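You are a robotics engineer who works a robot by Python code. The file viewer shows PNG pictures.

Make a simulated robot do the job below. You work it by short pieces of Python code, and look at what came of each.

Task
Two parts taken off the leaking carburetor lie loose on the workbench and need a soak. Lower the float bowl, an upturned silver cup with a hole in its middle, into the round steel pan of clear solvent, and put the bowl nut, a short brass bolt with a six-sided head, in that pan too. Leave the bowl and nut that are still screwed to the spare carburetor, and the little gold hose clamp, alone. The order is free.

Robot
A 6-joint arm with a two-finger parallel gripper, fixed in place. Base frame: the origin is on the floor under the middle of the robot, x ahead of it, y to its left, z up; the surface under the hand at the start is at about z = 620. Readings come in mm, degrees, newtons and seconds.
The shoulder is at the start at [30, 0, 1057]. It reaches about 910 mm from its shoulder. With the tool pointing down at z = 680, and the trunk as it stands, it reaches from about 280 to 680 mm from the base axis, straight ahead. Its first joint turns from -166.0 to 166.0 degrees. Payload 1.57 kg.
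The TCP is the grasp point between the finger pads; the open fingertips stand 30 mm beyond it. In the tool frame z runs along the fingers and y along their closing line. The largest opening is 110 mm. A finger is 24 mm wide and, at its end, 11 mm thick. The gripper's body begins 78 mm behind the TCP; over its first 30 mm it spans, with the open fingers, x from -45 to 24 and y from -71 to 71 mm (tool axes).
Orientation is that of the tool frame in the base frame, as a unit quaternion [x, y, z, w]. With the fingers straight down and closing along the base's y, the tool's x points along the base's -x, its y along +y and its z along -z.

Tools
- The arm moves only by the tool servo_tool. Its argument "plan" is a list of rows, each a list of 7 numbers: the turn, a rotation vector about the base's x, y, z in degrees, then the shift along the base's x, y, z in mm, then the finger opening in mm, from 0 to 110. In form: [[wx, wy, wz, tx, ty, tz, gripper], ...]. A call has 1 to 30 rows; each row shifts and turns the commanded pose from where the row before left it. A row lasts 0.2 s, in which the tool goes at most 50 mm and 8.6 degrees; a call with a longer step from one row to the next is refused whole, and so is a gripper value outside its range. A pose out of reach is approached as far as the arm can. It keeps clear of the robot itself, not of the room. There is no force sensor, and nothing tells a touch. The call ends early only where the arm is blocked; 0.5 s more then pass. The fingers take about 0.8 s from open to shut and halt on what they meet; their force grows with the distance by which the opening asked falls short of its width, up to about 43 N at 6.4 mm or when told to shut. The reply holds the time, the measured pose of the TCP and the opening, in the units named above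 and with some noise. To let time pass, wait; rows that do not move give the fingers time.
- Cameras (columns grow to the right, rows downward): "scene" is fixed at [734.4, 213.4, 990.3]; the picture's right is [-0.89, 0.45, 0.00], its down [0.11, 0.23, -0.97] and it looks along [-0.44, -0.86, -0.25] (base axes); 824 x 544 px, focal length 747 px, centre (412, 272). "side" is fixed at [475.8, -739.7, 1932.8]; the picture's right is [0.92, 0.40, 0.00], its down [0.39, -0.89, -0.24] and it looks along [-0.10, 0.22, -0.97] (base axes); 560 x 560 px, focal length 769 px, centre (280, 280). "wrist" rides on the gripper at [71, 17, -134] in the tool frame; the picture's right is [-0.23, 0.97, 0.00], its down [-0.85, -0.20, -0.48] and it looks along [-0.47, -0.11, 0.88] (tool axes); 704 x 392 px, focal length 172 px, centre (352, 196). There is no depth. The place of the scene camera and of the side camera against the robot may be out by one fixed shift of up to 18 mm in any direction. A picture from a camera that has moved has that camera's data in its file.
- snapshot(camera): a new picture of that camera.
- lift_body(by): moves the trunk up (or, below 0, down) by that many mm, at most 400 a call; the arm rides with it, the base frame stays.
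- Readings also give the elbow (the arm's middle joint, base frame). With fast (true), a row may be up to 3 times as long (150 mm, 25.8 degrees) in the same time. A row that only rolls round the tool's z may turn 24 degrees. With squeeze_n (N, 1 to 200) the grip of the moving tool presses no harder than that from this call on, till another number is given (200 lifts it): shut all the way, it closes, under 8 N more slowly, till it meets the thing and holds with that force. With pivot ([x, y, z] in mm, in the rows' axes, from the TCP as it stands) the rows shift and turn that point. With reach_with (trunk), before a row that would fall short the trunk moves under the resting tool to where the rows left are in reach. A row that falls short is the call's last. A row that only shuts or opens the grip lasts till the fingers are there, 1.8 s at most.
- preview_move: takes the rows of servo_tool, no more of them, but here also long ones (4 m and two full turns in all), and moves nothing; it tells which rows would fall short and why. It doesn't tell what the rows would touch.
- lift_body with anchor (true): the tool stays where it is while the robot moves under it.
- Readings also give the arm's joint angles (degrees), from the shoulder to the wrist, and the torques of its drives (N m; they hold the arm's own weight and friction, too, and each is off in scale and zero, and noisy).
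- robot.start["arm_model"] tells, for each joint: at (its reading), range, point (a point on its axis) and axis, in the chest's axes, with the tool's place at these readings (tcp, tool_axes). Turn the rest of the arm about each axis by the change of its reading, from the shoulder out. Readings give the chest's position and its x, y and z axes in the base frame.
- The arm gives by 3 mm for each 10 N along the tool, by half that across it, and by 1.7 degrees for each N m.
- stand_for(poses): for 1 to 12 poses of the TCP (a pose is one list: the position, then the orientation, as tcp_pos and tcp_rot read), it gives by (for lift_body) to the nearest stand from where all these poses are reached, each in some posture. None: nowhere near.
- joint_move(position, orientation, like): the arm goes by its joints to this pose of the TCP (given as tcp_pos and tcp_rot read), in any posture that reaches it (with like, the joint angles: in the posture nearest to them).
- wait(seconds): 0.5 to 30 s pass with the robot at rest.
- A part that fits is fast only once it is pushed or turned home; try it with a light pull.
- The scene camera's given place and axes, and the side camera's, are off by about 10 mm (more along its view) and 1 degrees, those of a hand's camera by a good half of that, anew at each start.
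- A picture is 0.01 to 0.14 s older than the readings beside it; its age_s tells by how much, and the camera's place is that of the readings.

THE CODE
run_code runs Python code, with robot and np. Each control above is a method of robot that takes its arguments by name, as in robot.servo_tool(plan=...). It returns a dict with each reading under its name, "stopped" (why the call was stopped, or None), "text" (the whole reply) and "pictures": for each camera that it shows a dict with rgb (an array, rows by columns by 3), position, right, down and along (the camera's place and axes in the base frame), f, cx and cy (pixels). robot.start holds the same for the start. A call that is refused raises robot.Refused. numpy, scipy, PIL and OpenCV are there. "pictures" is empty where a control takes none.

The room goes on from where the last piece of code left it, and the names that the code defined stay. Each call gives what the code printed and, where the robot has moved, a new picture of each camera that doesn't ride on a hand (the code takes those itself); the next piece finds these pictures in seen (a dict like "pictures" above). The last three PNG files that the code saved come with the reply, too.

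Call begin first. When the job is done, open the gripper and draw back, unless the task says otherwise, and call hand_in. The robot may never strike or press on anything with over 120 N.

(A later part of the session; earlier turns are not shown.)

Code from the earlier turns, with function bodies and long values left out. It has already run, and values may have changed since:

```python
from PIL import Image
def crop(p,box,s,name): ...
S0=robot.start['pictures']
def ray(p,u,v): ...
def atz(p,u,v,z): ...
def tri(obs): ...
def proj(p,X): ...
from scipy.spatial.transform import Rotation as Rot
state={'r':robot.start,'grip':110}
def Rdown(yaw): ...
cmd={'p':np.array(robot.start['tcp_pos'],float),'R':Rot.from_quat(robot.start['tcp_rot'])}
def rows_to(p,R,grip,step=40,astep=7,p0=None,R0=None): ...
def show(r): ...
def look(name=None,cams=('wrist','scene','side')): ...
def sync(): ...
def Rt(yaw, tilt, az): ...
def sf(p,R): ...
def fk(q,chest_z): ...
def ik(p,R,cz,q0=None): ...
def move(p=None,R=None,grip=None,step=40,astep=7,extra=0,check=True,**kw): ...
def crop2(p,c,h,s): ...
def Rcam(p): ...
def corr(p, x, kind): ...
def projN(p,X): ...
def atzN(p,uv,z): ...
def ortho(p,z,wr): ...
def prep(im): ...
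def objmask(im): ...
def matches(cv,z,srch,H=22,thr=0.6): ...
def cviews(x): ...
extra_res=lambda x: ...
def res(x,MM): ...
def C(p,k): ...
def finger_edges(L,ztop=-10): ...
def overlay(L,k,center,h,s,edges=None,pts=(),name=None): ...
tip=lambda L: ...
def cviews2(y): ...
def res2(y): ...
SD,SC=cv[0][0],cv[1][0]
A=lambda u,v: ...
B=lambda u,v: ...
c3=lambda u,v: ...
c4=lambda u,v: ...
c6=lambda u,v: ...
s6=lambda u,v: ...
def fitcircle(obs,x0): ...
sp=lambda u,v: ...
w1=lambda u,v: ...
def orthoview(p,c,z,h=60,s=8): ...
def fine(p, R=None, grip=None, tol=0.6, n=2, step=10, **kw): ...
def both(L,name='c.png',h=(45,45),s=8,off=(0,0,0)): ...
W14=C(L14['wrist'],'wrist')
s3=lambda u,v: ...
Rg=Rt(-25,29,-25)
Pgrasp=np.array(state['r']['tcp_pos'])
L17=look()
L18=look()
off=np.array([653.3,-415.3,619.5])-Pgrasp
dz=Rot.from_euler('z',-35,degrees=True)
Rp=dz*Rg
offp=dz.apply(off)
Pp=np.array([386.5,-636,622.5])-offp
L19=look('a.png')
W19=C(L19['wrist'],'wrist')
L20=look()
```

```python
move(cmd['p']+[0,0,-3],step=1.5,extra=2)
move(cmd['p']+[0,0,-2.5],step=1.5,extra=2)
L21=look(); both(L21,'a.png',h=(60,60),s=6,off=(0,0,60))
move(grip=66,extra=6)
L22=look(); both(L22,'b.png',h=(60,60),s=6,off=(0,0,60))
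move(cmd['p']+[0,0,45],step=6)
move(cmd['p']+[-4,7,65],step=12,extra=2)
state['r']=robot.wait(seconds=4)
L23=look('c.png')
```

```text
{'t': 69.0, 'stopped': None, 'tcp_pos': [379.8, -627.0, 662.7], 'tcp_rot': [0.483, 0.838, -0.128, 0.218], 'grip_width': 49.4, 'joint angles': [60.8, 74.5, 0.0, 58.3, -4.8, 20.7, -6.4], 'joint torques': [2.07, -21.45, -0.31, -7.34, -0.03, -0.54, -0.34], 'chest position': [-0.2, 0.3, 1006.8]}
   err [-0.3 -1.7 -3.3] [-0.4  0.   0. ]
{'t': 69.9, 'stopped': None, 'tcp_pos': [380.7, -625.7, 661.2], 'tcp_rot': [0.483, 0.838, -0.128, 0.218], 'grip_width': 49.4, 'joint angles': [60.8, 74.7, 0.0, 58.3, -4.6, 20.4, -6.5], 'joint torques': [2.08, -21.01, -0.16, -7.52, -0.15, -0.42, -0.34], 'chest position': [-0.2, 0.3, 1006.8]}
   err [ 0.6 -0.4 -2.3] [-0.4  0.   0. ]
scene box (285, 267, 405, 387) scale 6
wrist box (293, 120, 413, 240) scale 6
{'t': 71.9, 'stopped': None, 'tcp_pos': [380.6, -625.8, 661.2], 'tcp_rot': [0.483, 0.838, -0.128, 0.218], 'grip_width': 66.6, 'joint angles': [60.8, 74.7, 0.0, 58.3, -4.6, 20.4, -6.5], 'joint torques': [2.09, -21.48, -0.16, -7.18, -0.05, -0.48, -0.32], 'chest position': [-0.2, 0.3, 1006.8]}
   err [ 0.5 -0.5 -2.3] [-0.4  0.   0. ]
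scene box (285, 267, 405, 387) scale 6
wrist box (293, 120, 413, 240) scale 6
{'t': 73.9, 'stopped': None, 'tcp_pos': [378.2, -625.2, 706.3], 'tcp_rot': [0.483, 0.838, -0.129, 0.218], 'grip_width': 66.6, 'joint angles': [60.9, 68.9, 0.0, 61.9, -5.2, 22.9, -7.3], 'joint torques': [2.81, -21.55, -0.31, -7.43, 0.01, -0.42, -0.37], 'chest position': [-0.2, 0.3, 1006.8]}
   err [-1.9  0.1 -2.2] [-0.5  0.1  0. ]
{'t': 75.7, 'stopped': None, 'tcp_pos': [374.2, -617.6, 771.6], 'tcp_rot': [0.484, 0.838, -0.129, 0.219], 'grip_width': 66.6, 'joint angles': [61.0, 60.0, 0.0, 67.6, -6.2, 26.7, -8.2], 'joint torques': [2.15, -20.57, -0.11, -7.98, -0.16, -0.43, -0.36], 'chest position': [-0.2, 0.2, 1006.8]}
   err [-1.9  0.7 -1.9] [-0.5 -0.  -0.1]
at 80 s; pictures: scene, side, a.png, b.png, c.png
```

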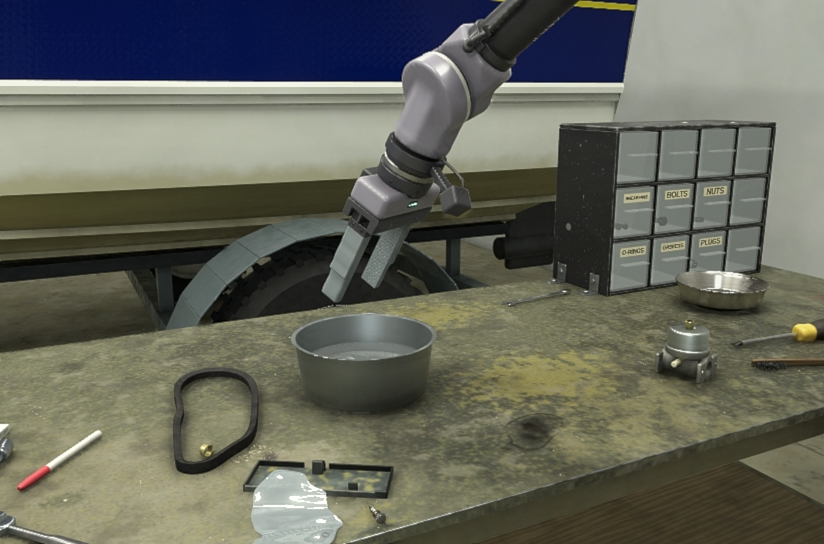

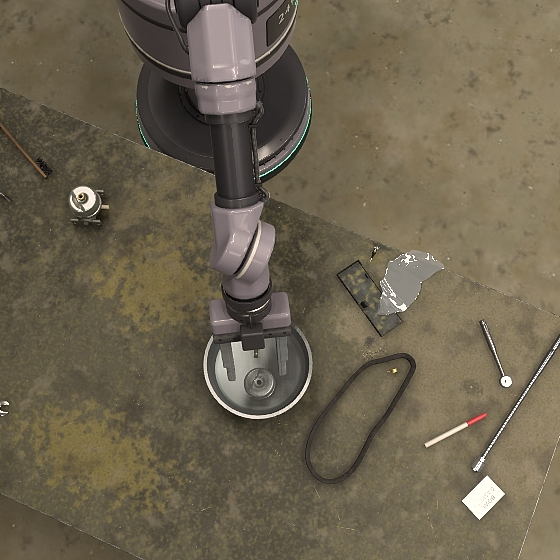

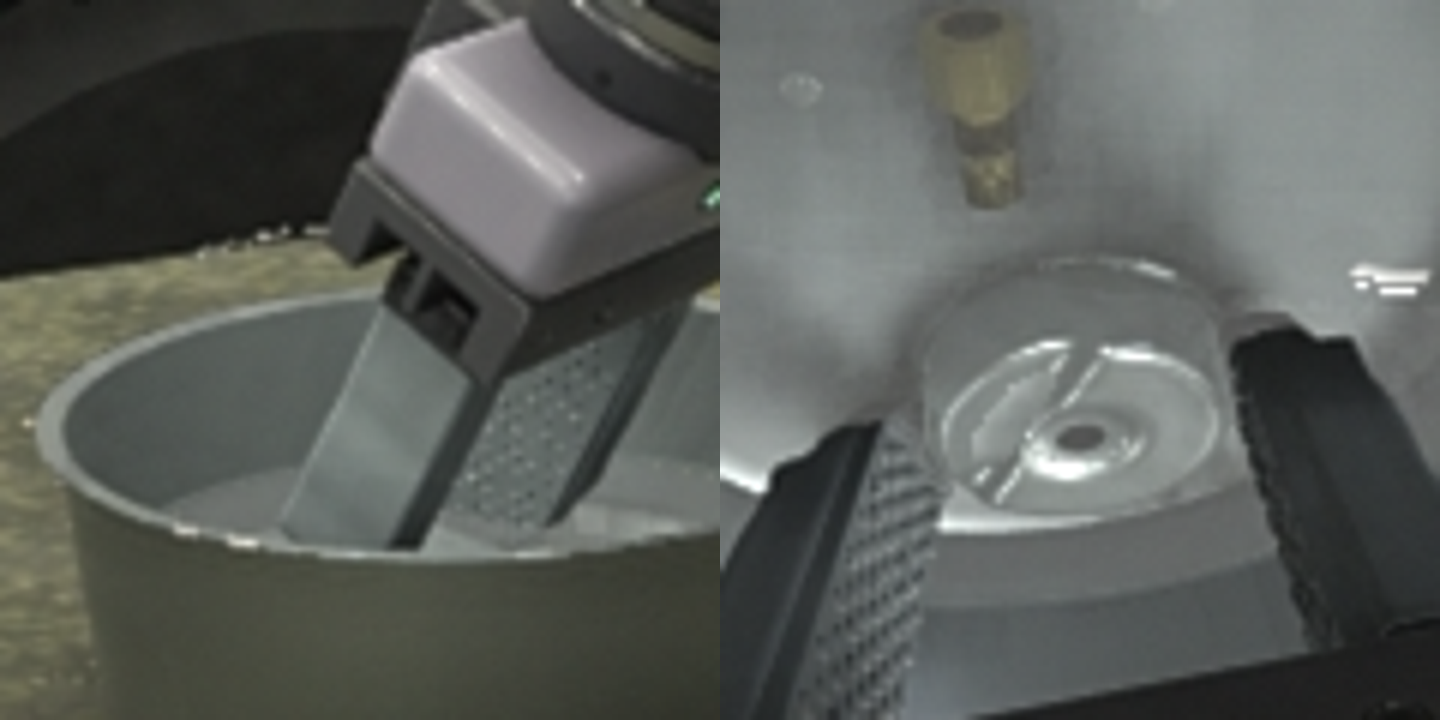

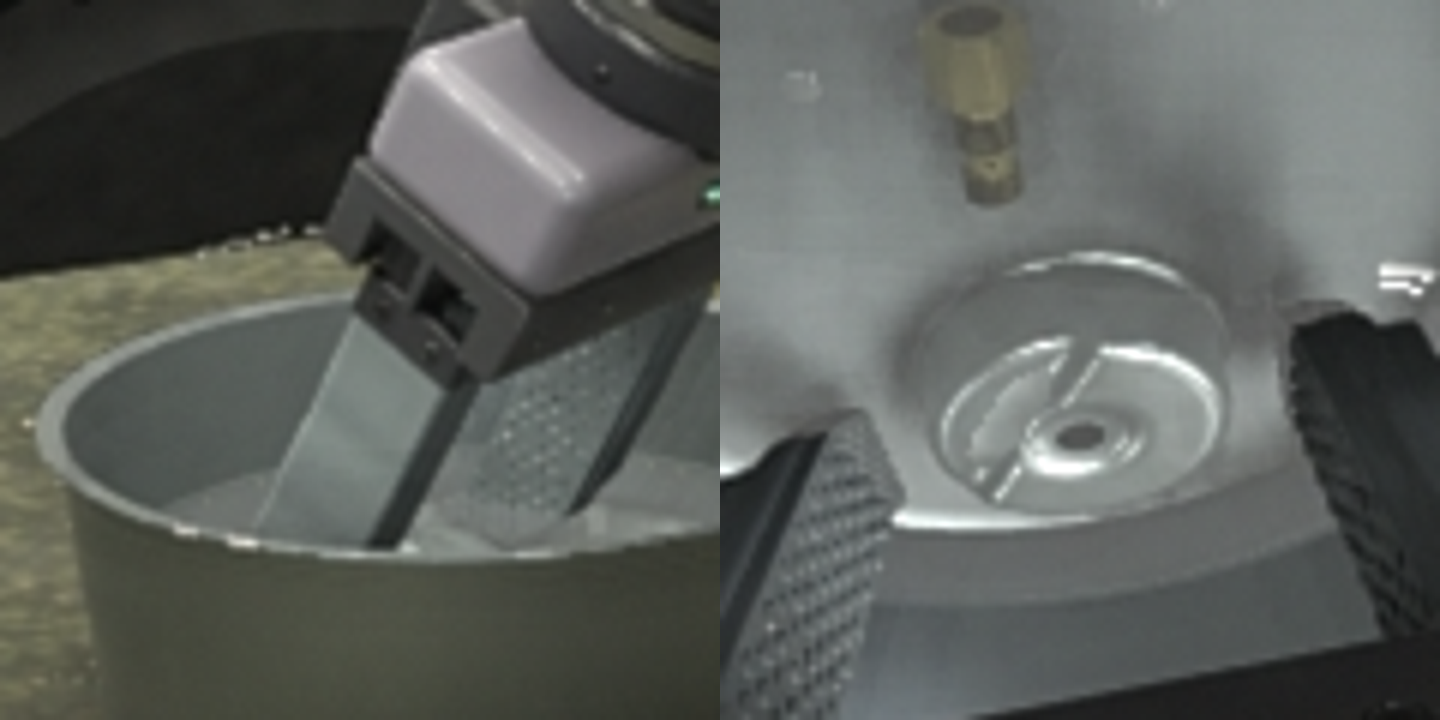

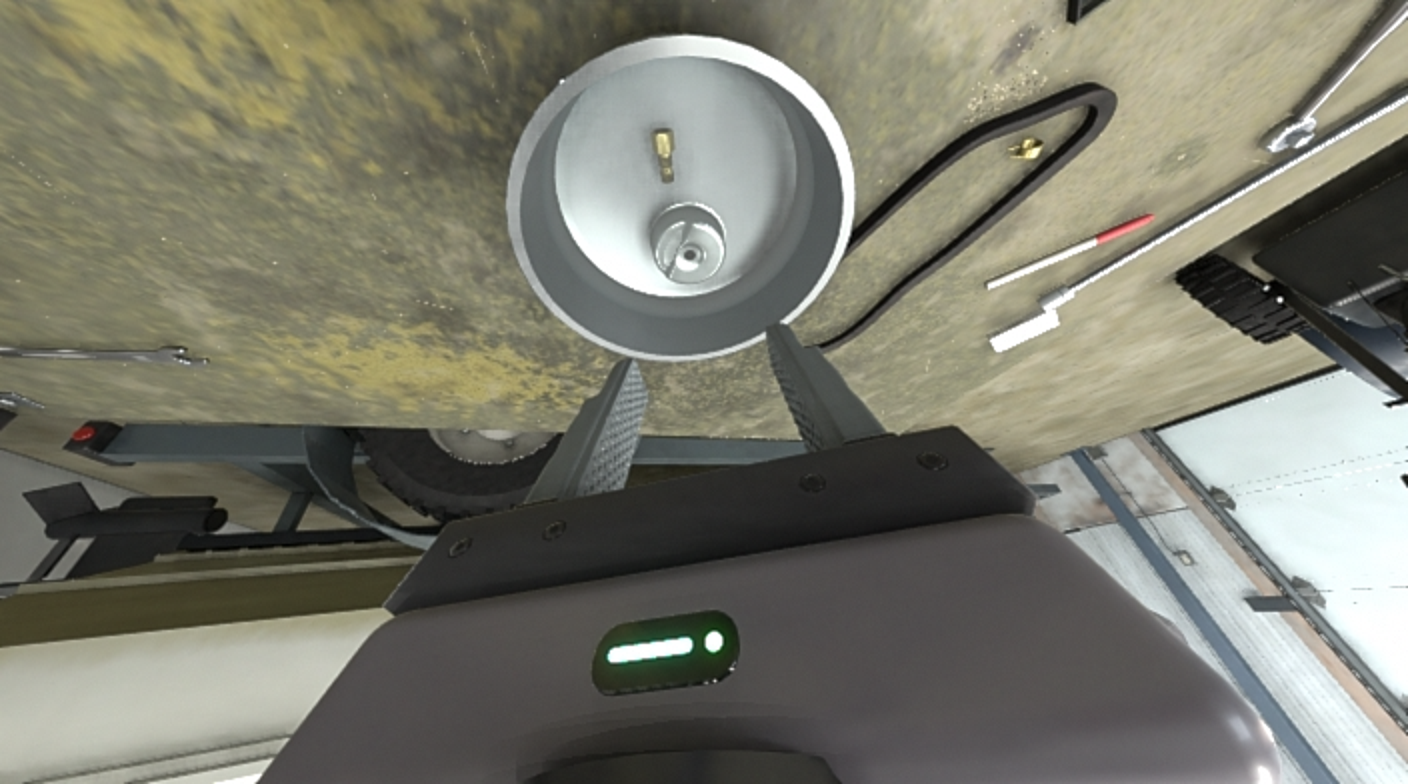

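```python
move(cmd['p']+[-10,20,80],grip=110,step=25)
move([230,-470,900],Rt(-62,8,-62),step=30,astep=4,extra=2)
state['r']=robot.wait(seconds=2)
L24=look()
a=np.asarray(S0['side']['rgb']).astype(np.uint8)[220:540,180:560];b=np.asarray(L24['side']['rgb']).astype(np.uint8)[220:540,180:560]
Image.fromarray(np.hstack([a,b])).resize((1520,640),Image.BICUBIC).save('a.png')
a=np.asarray(S0['scene']['rgb']).astype(np.uint8)[260:544];b=np.asarray(L24['scene']['rgb']).astype(np.uint8)[260:544]
Image.fromarray(np.vstack([a,b])).resize((1442,994),Image.BICUBIC).save('b.png')
```

```text
{'t': 81.0, 'stopped': None, 'tcp_pos': [366.8, -598.6, 853.5], 'tcp_rot': [0.483, 0.838, -0.127, 0.217], 'grip_width': 110.0, 'joint angles': [60.8, 48.7, 0.0, 74.3, -7.6, 32.2, -9.5], 'joint torques': [2.39, -19.51, -0.26, -7.98, -0.11, -0.54, -0.38], 'chest position': [-0.1, -0.0, 1006.8]}
   err [ 0.7 -0.3  0. ] [-0.2  0.1  0. ]
{'t': 82.9, 'stopped': None, 'tcp_pos': [230.4, -469.6, 897.0], 'tcp_rot': [0.514, 0.854, -0.037, 0.064], 'grip_width': 110.0, 'joint angles': [67.4, 28.8, 0.0, 96.5, -13.2, 54.1, -20.3], 'joint torques': [1.35, -15.54, -0.21, -7.58, -0.11, -0.09, -0.32], 'chest position': [-0.3, 0.3, 1006.8]}
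   err [ 0.4  0.4 -3. ] [-0.4 -0.4 -0.1]
at 85 s; pictures: scene, side, a.png, b.png
```

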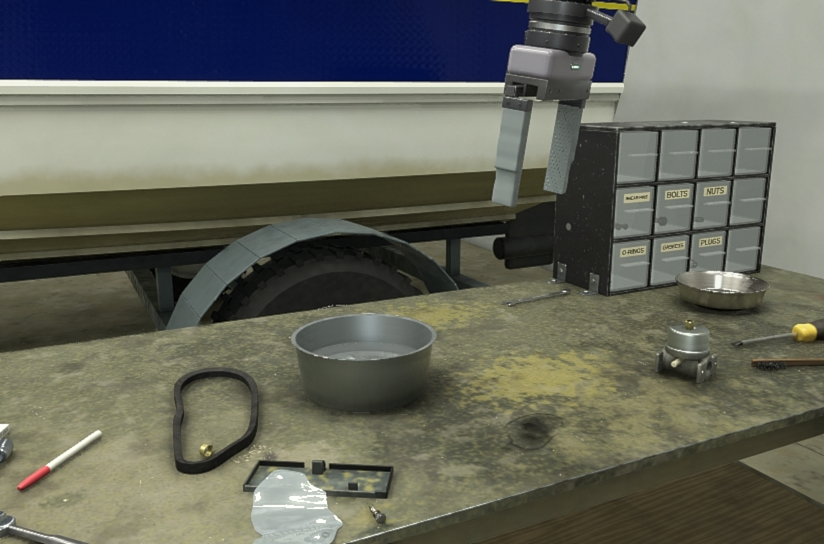

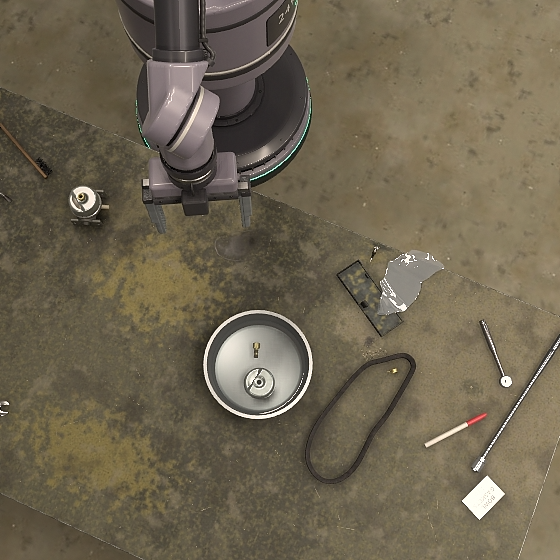

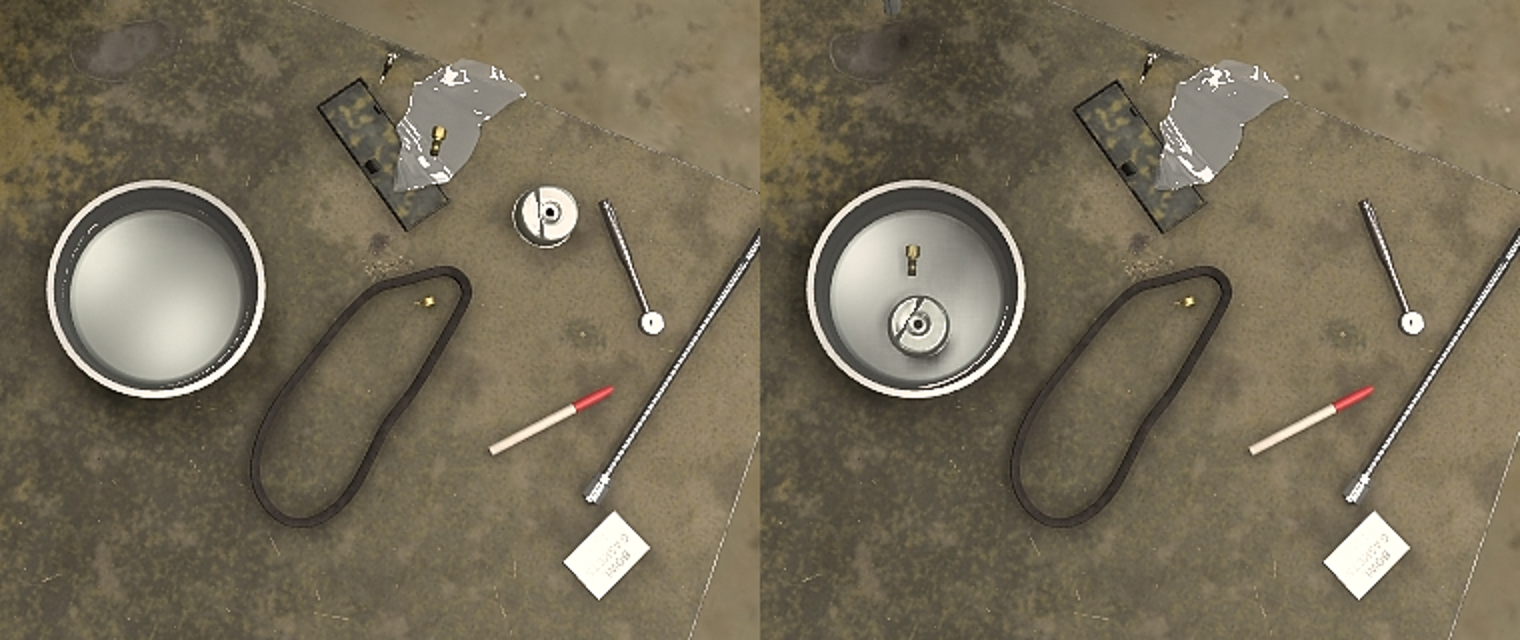

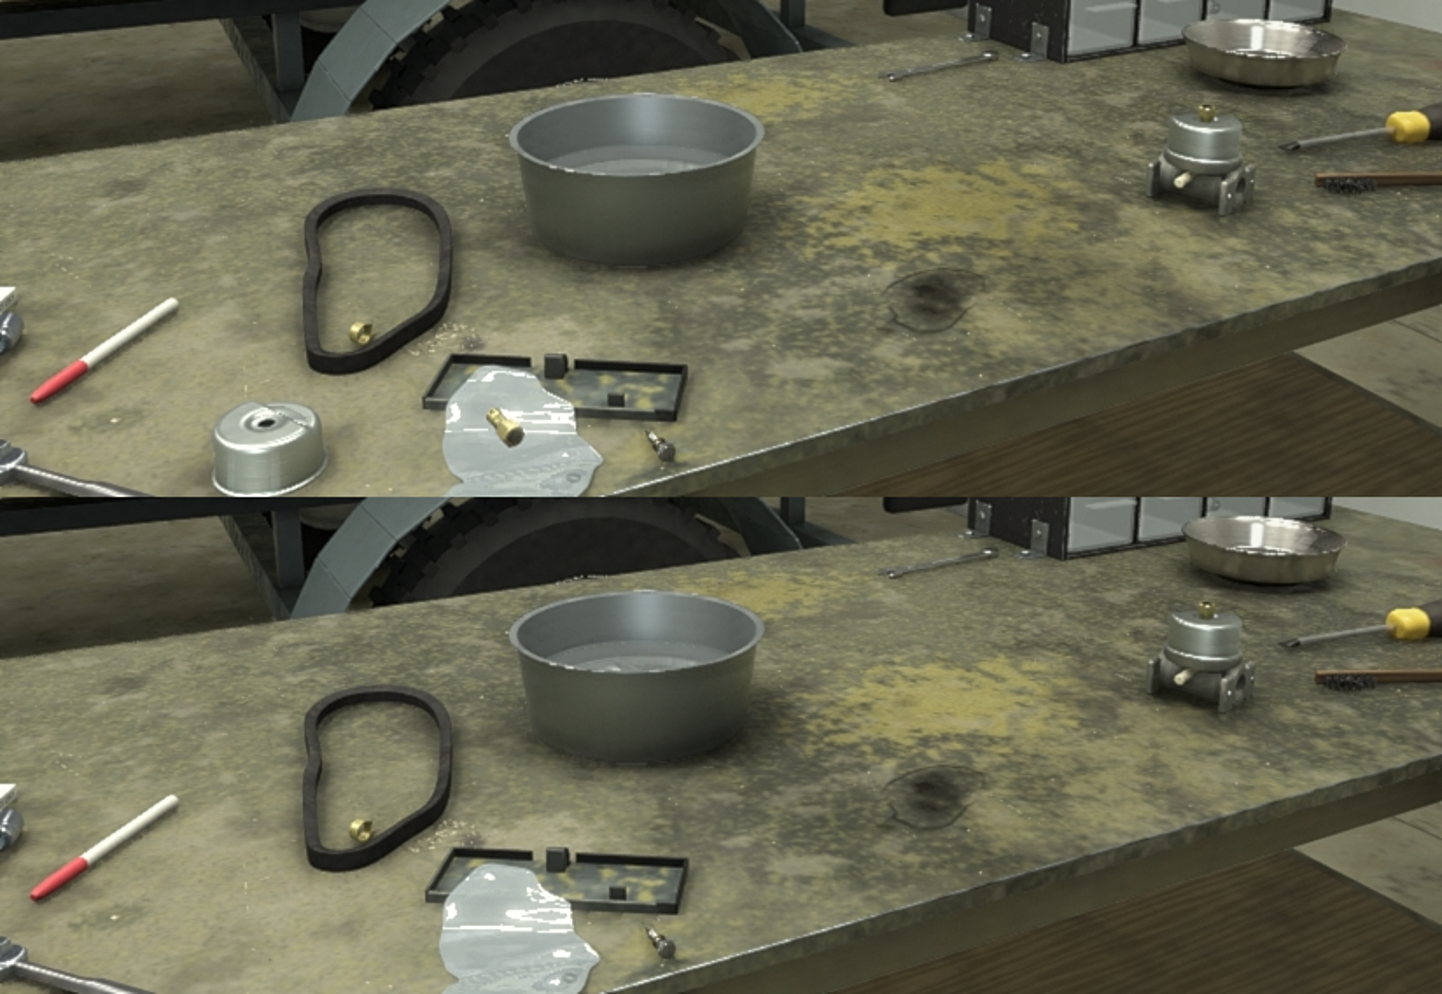

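Request:
hand_in()

```text
Handed in.
```

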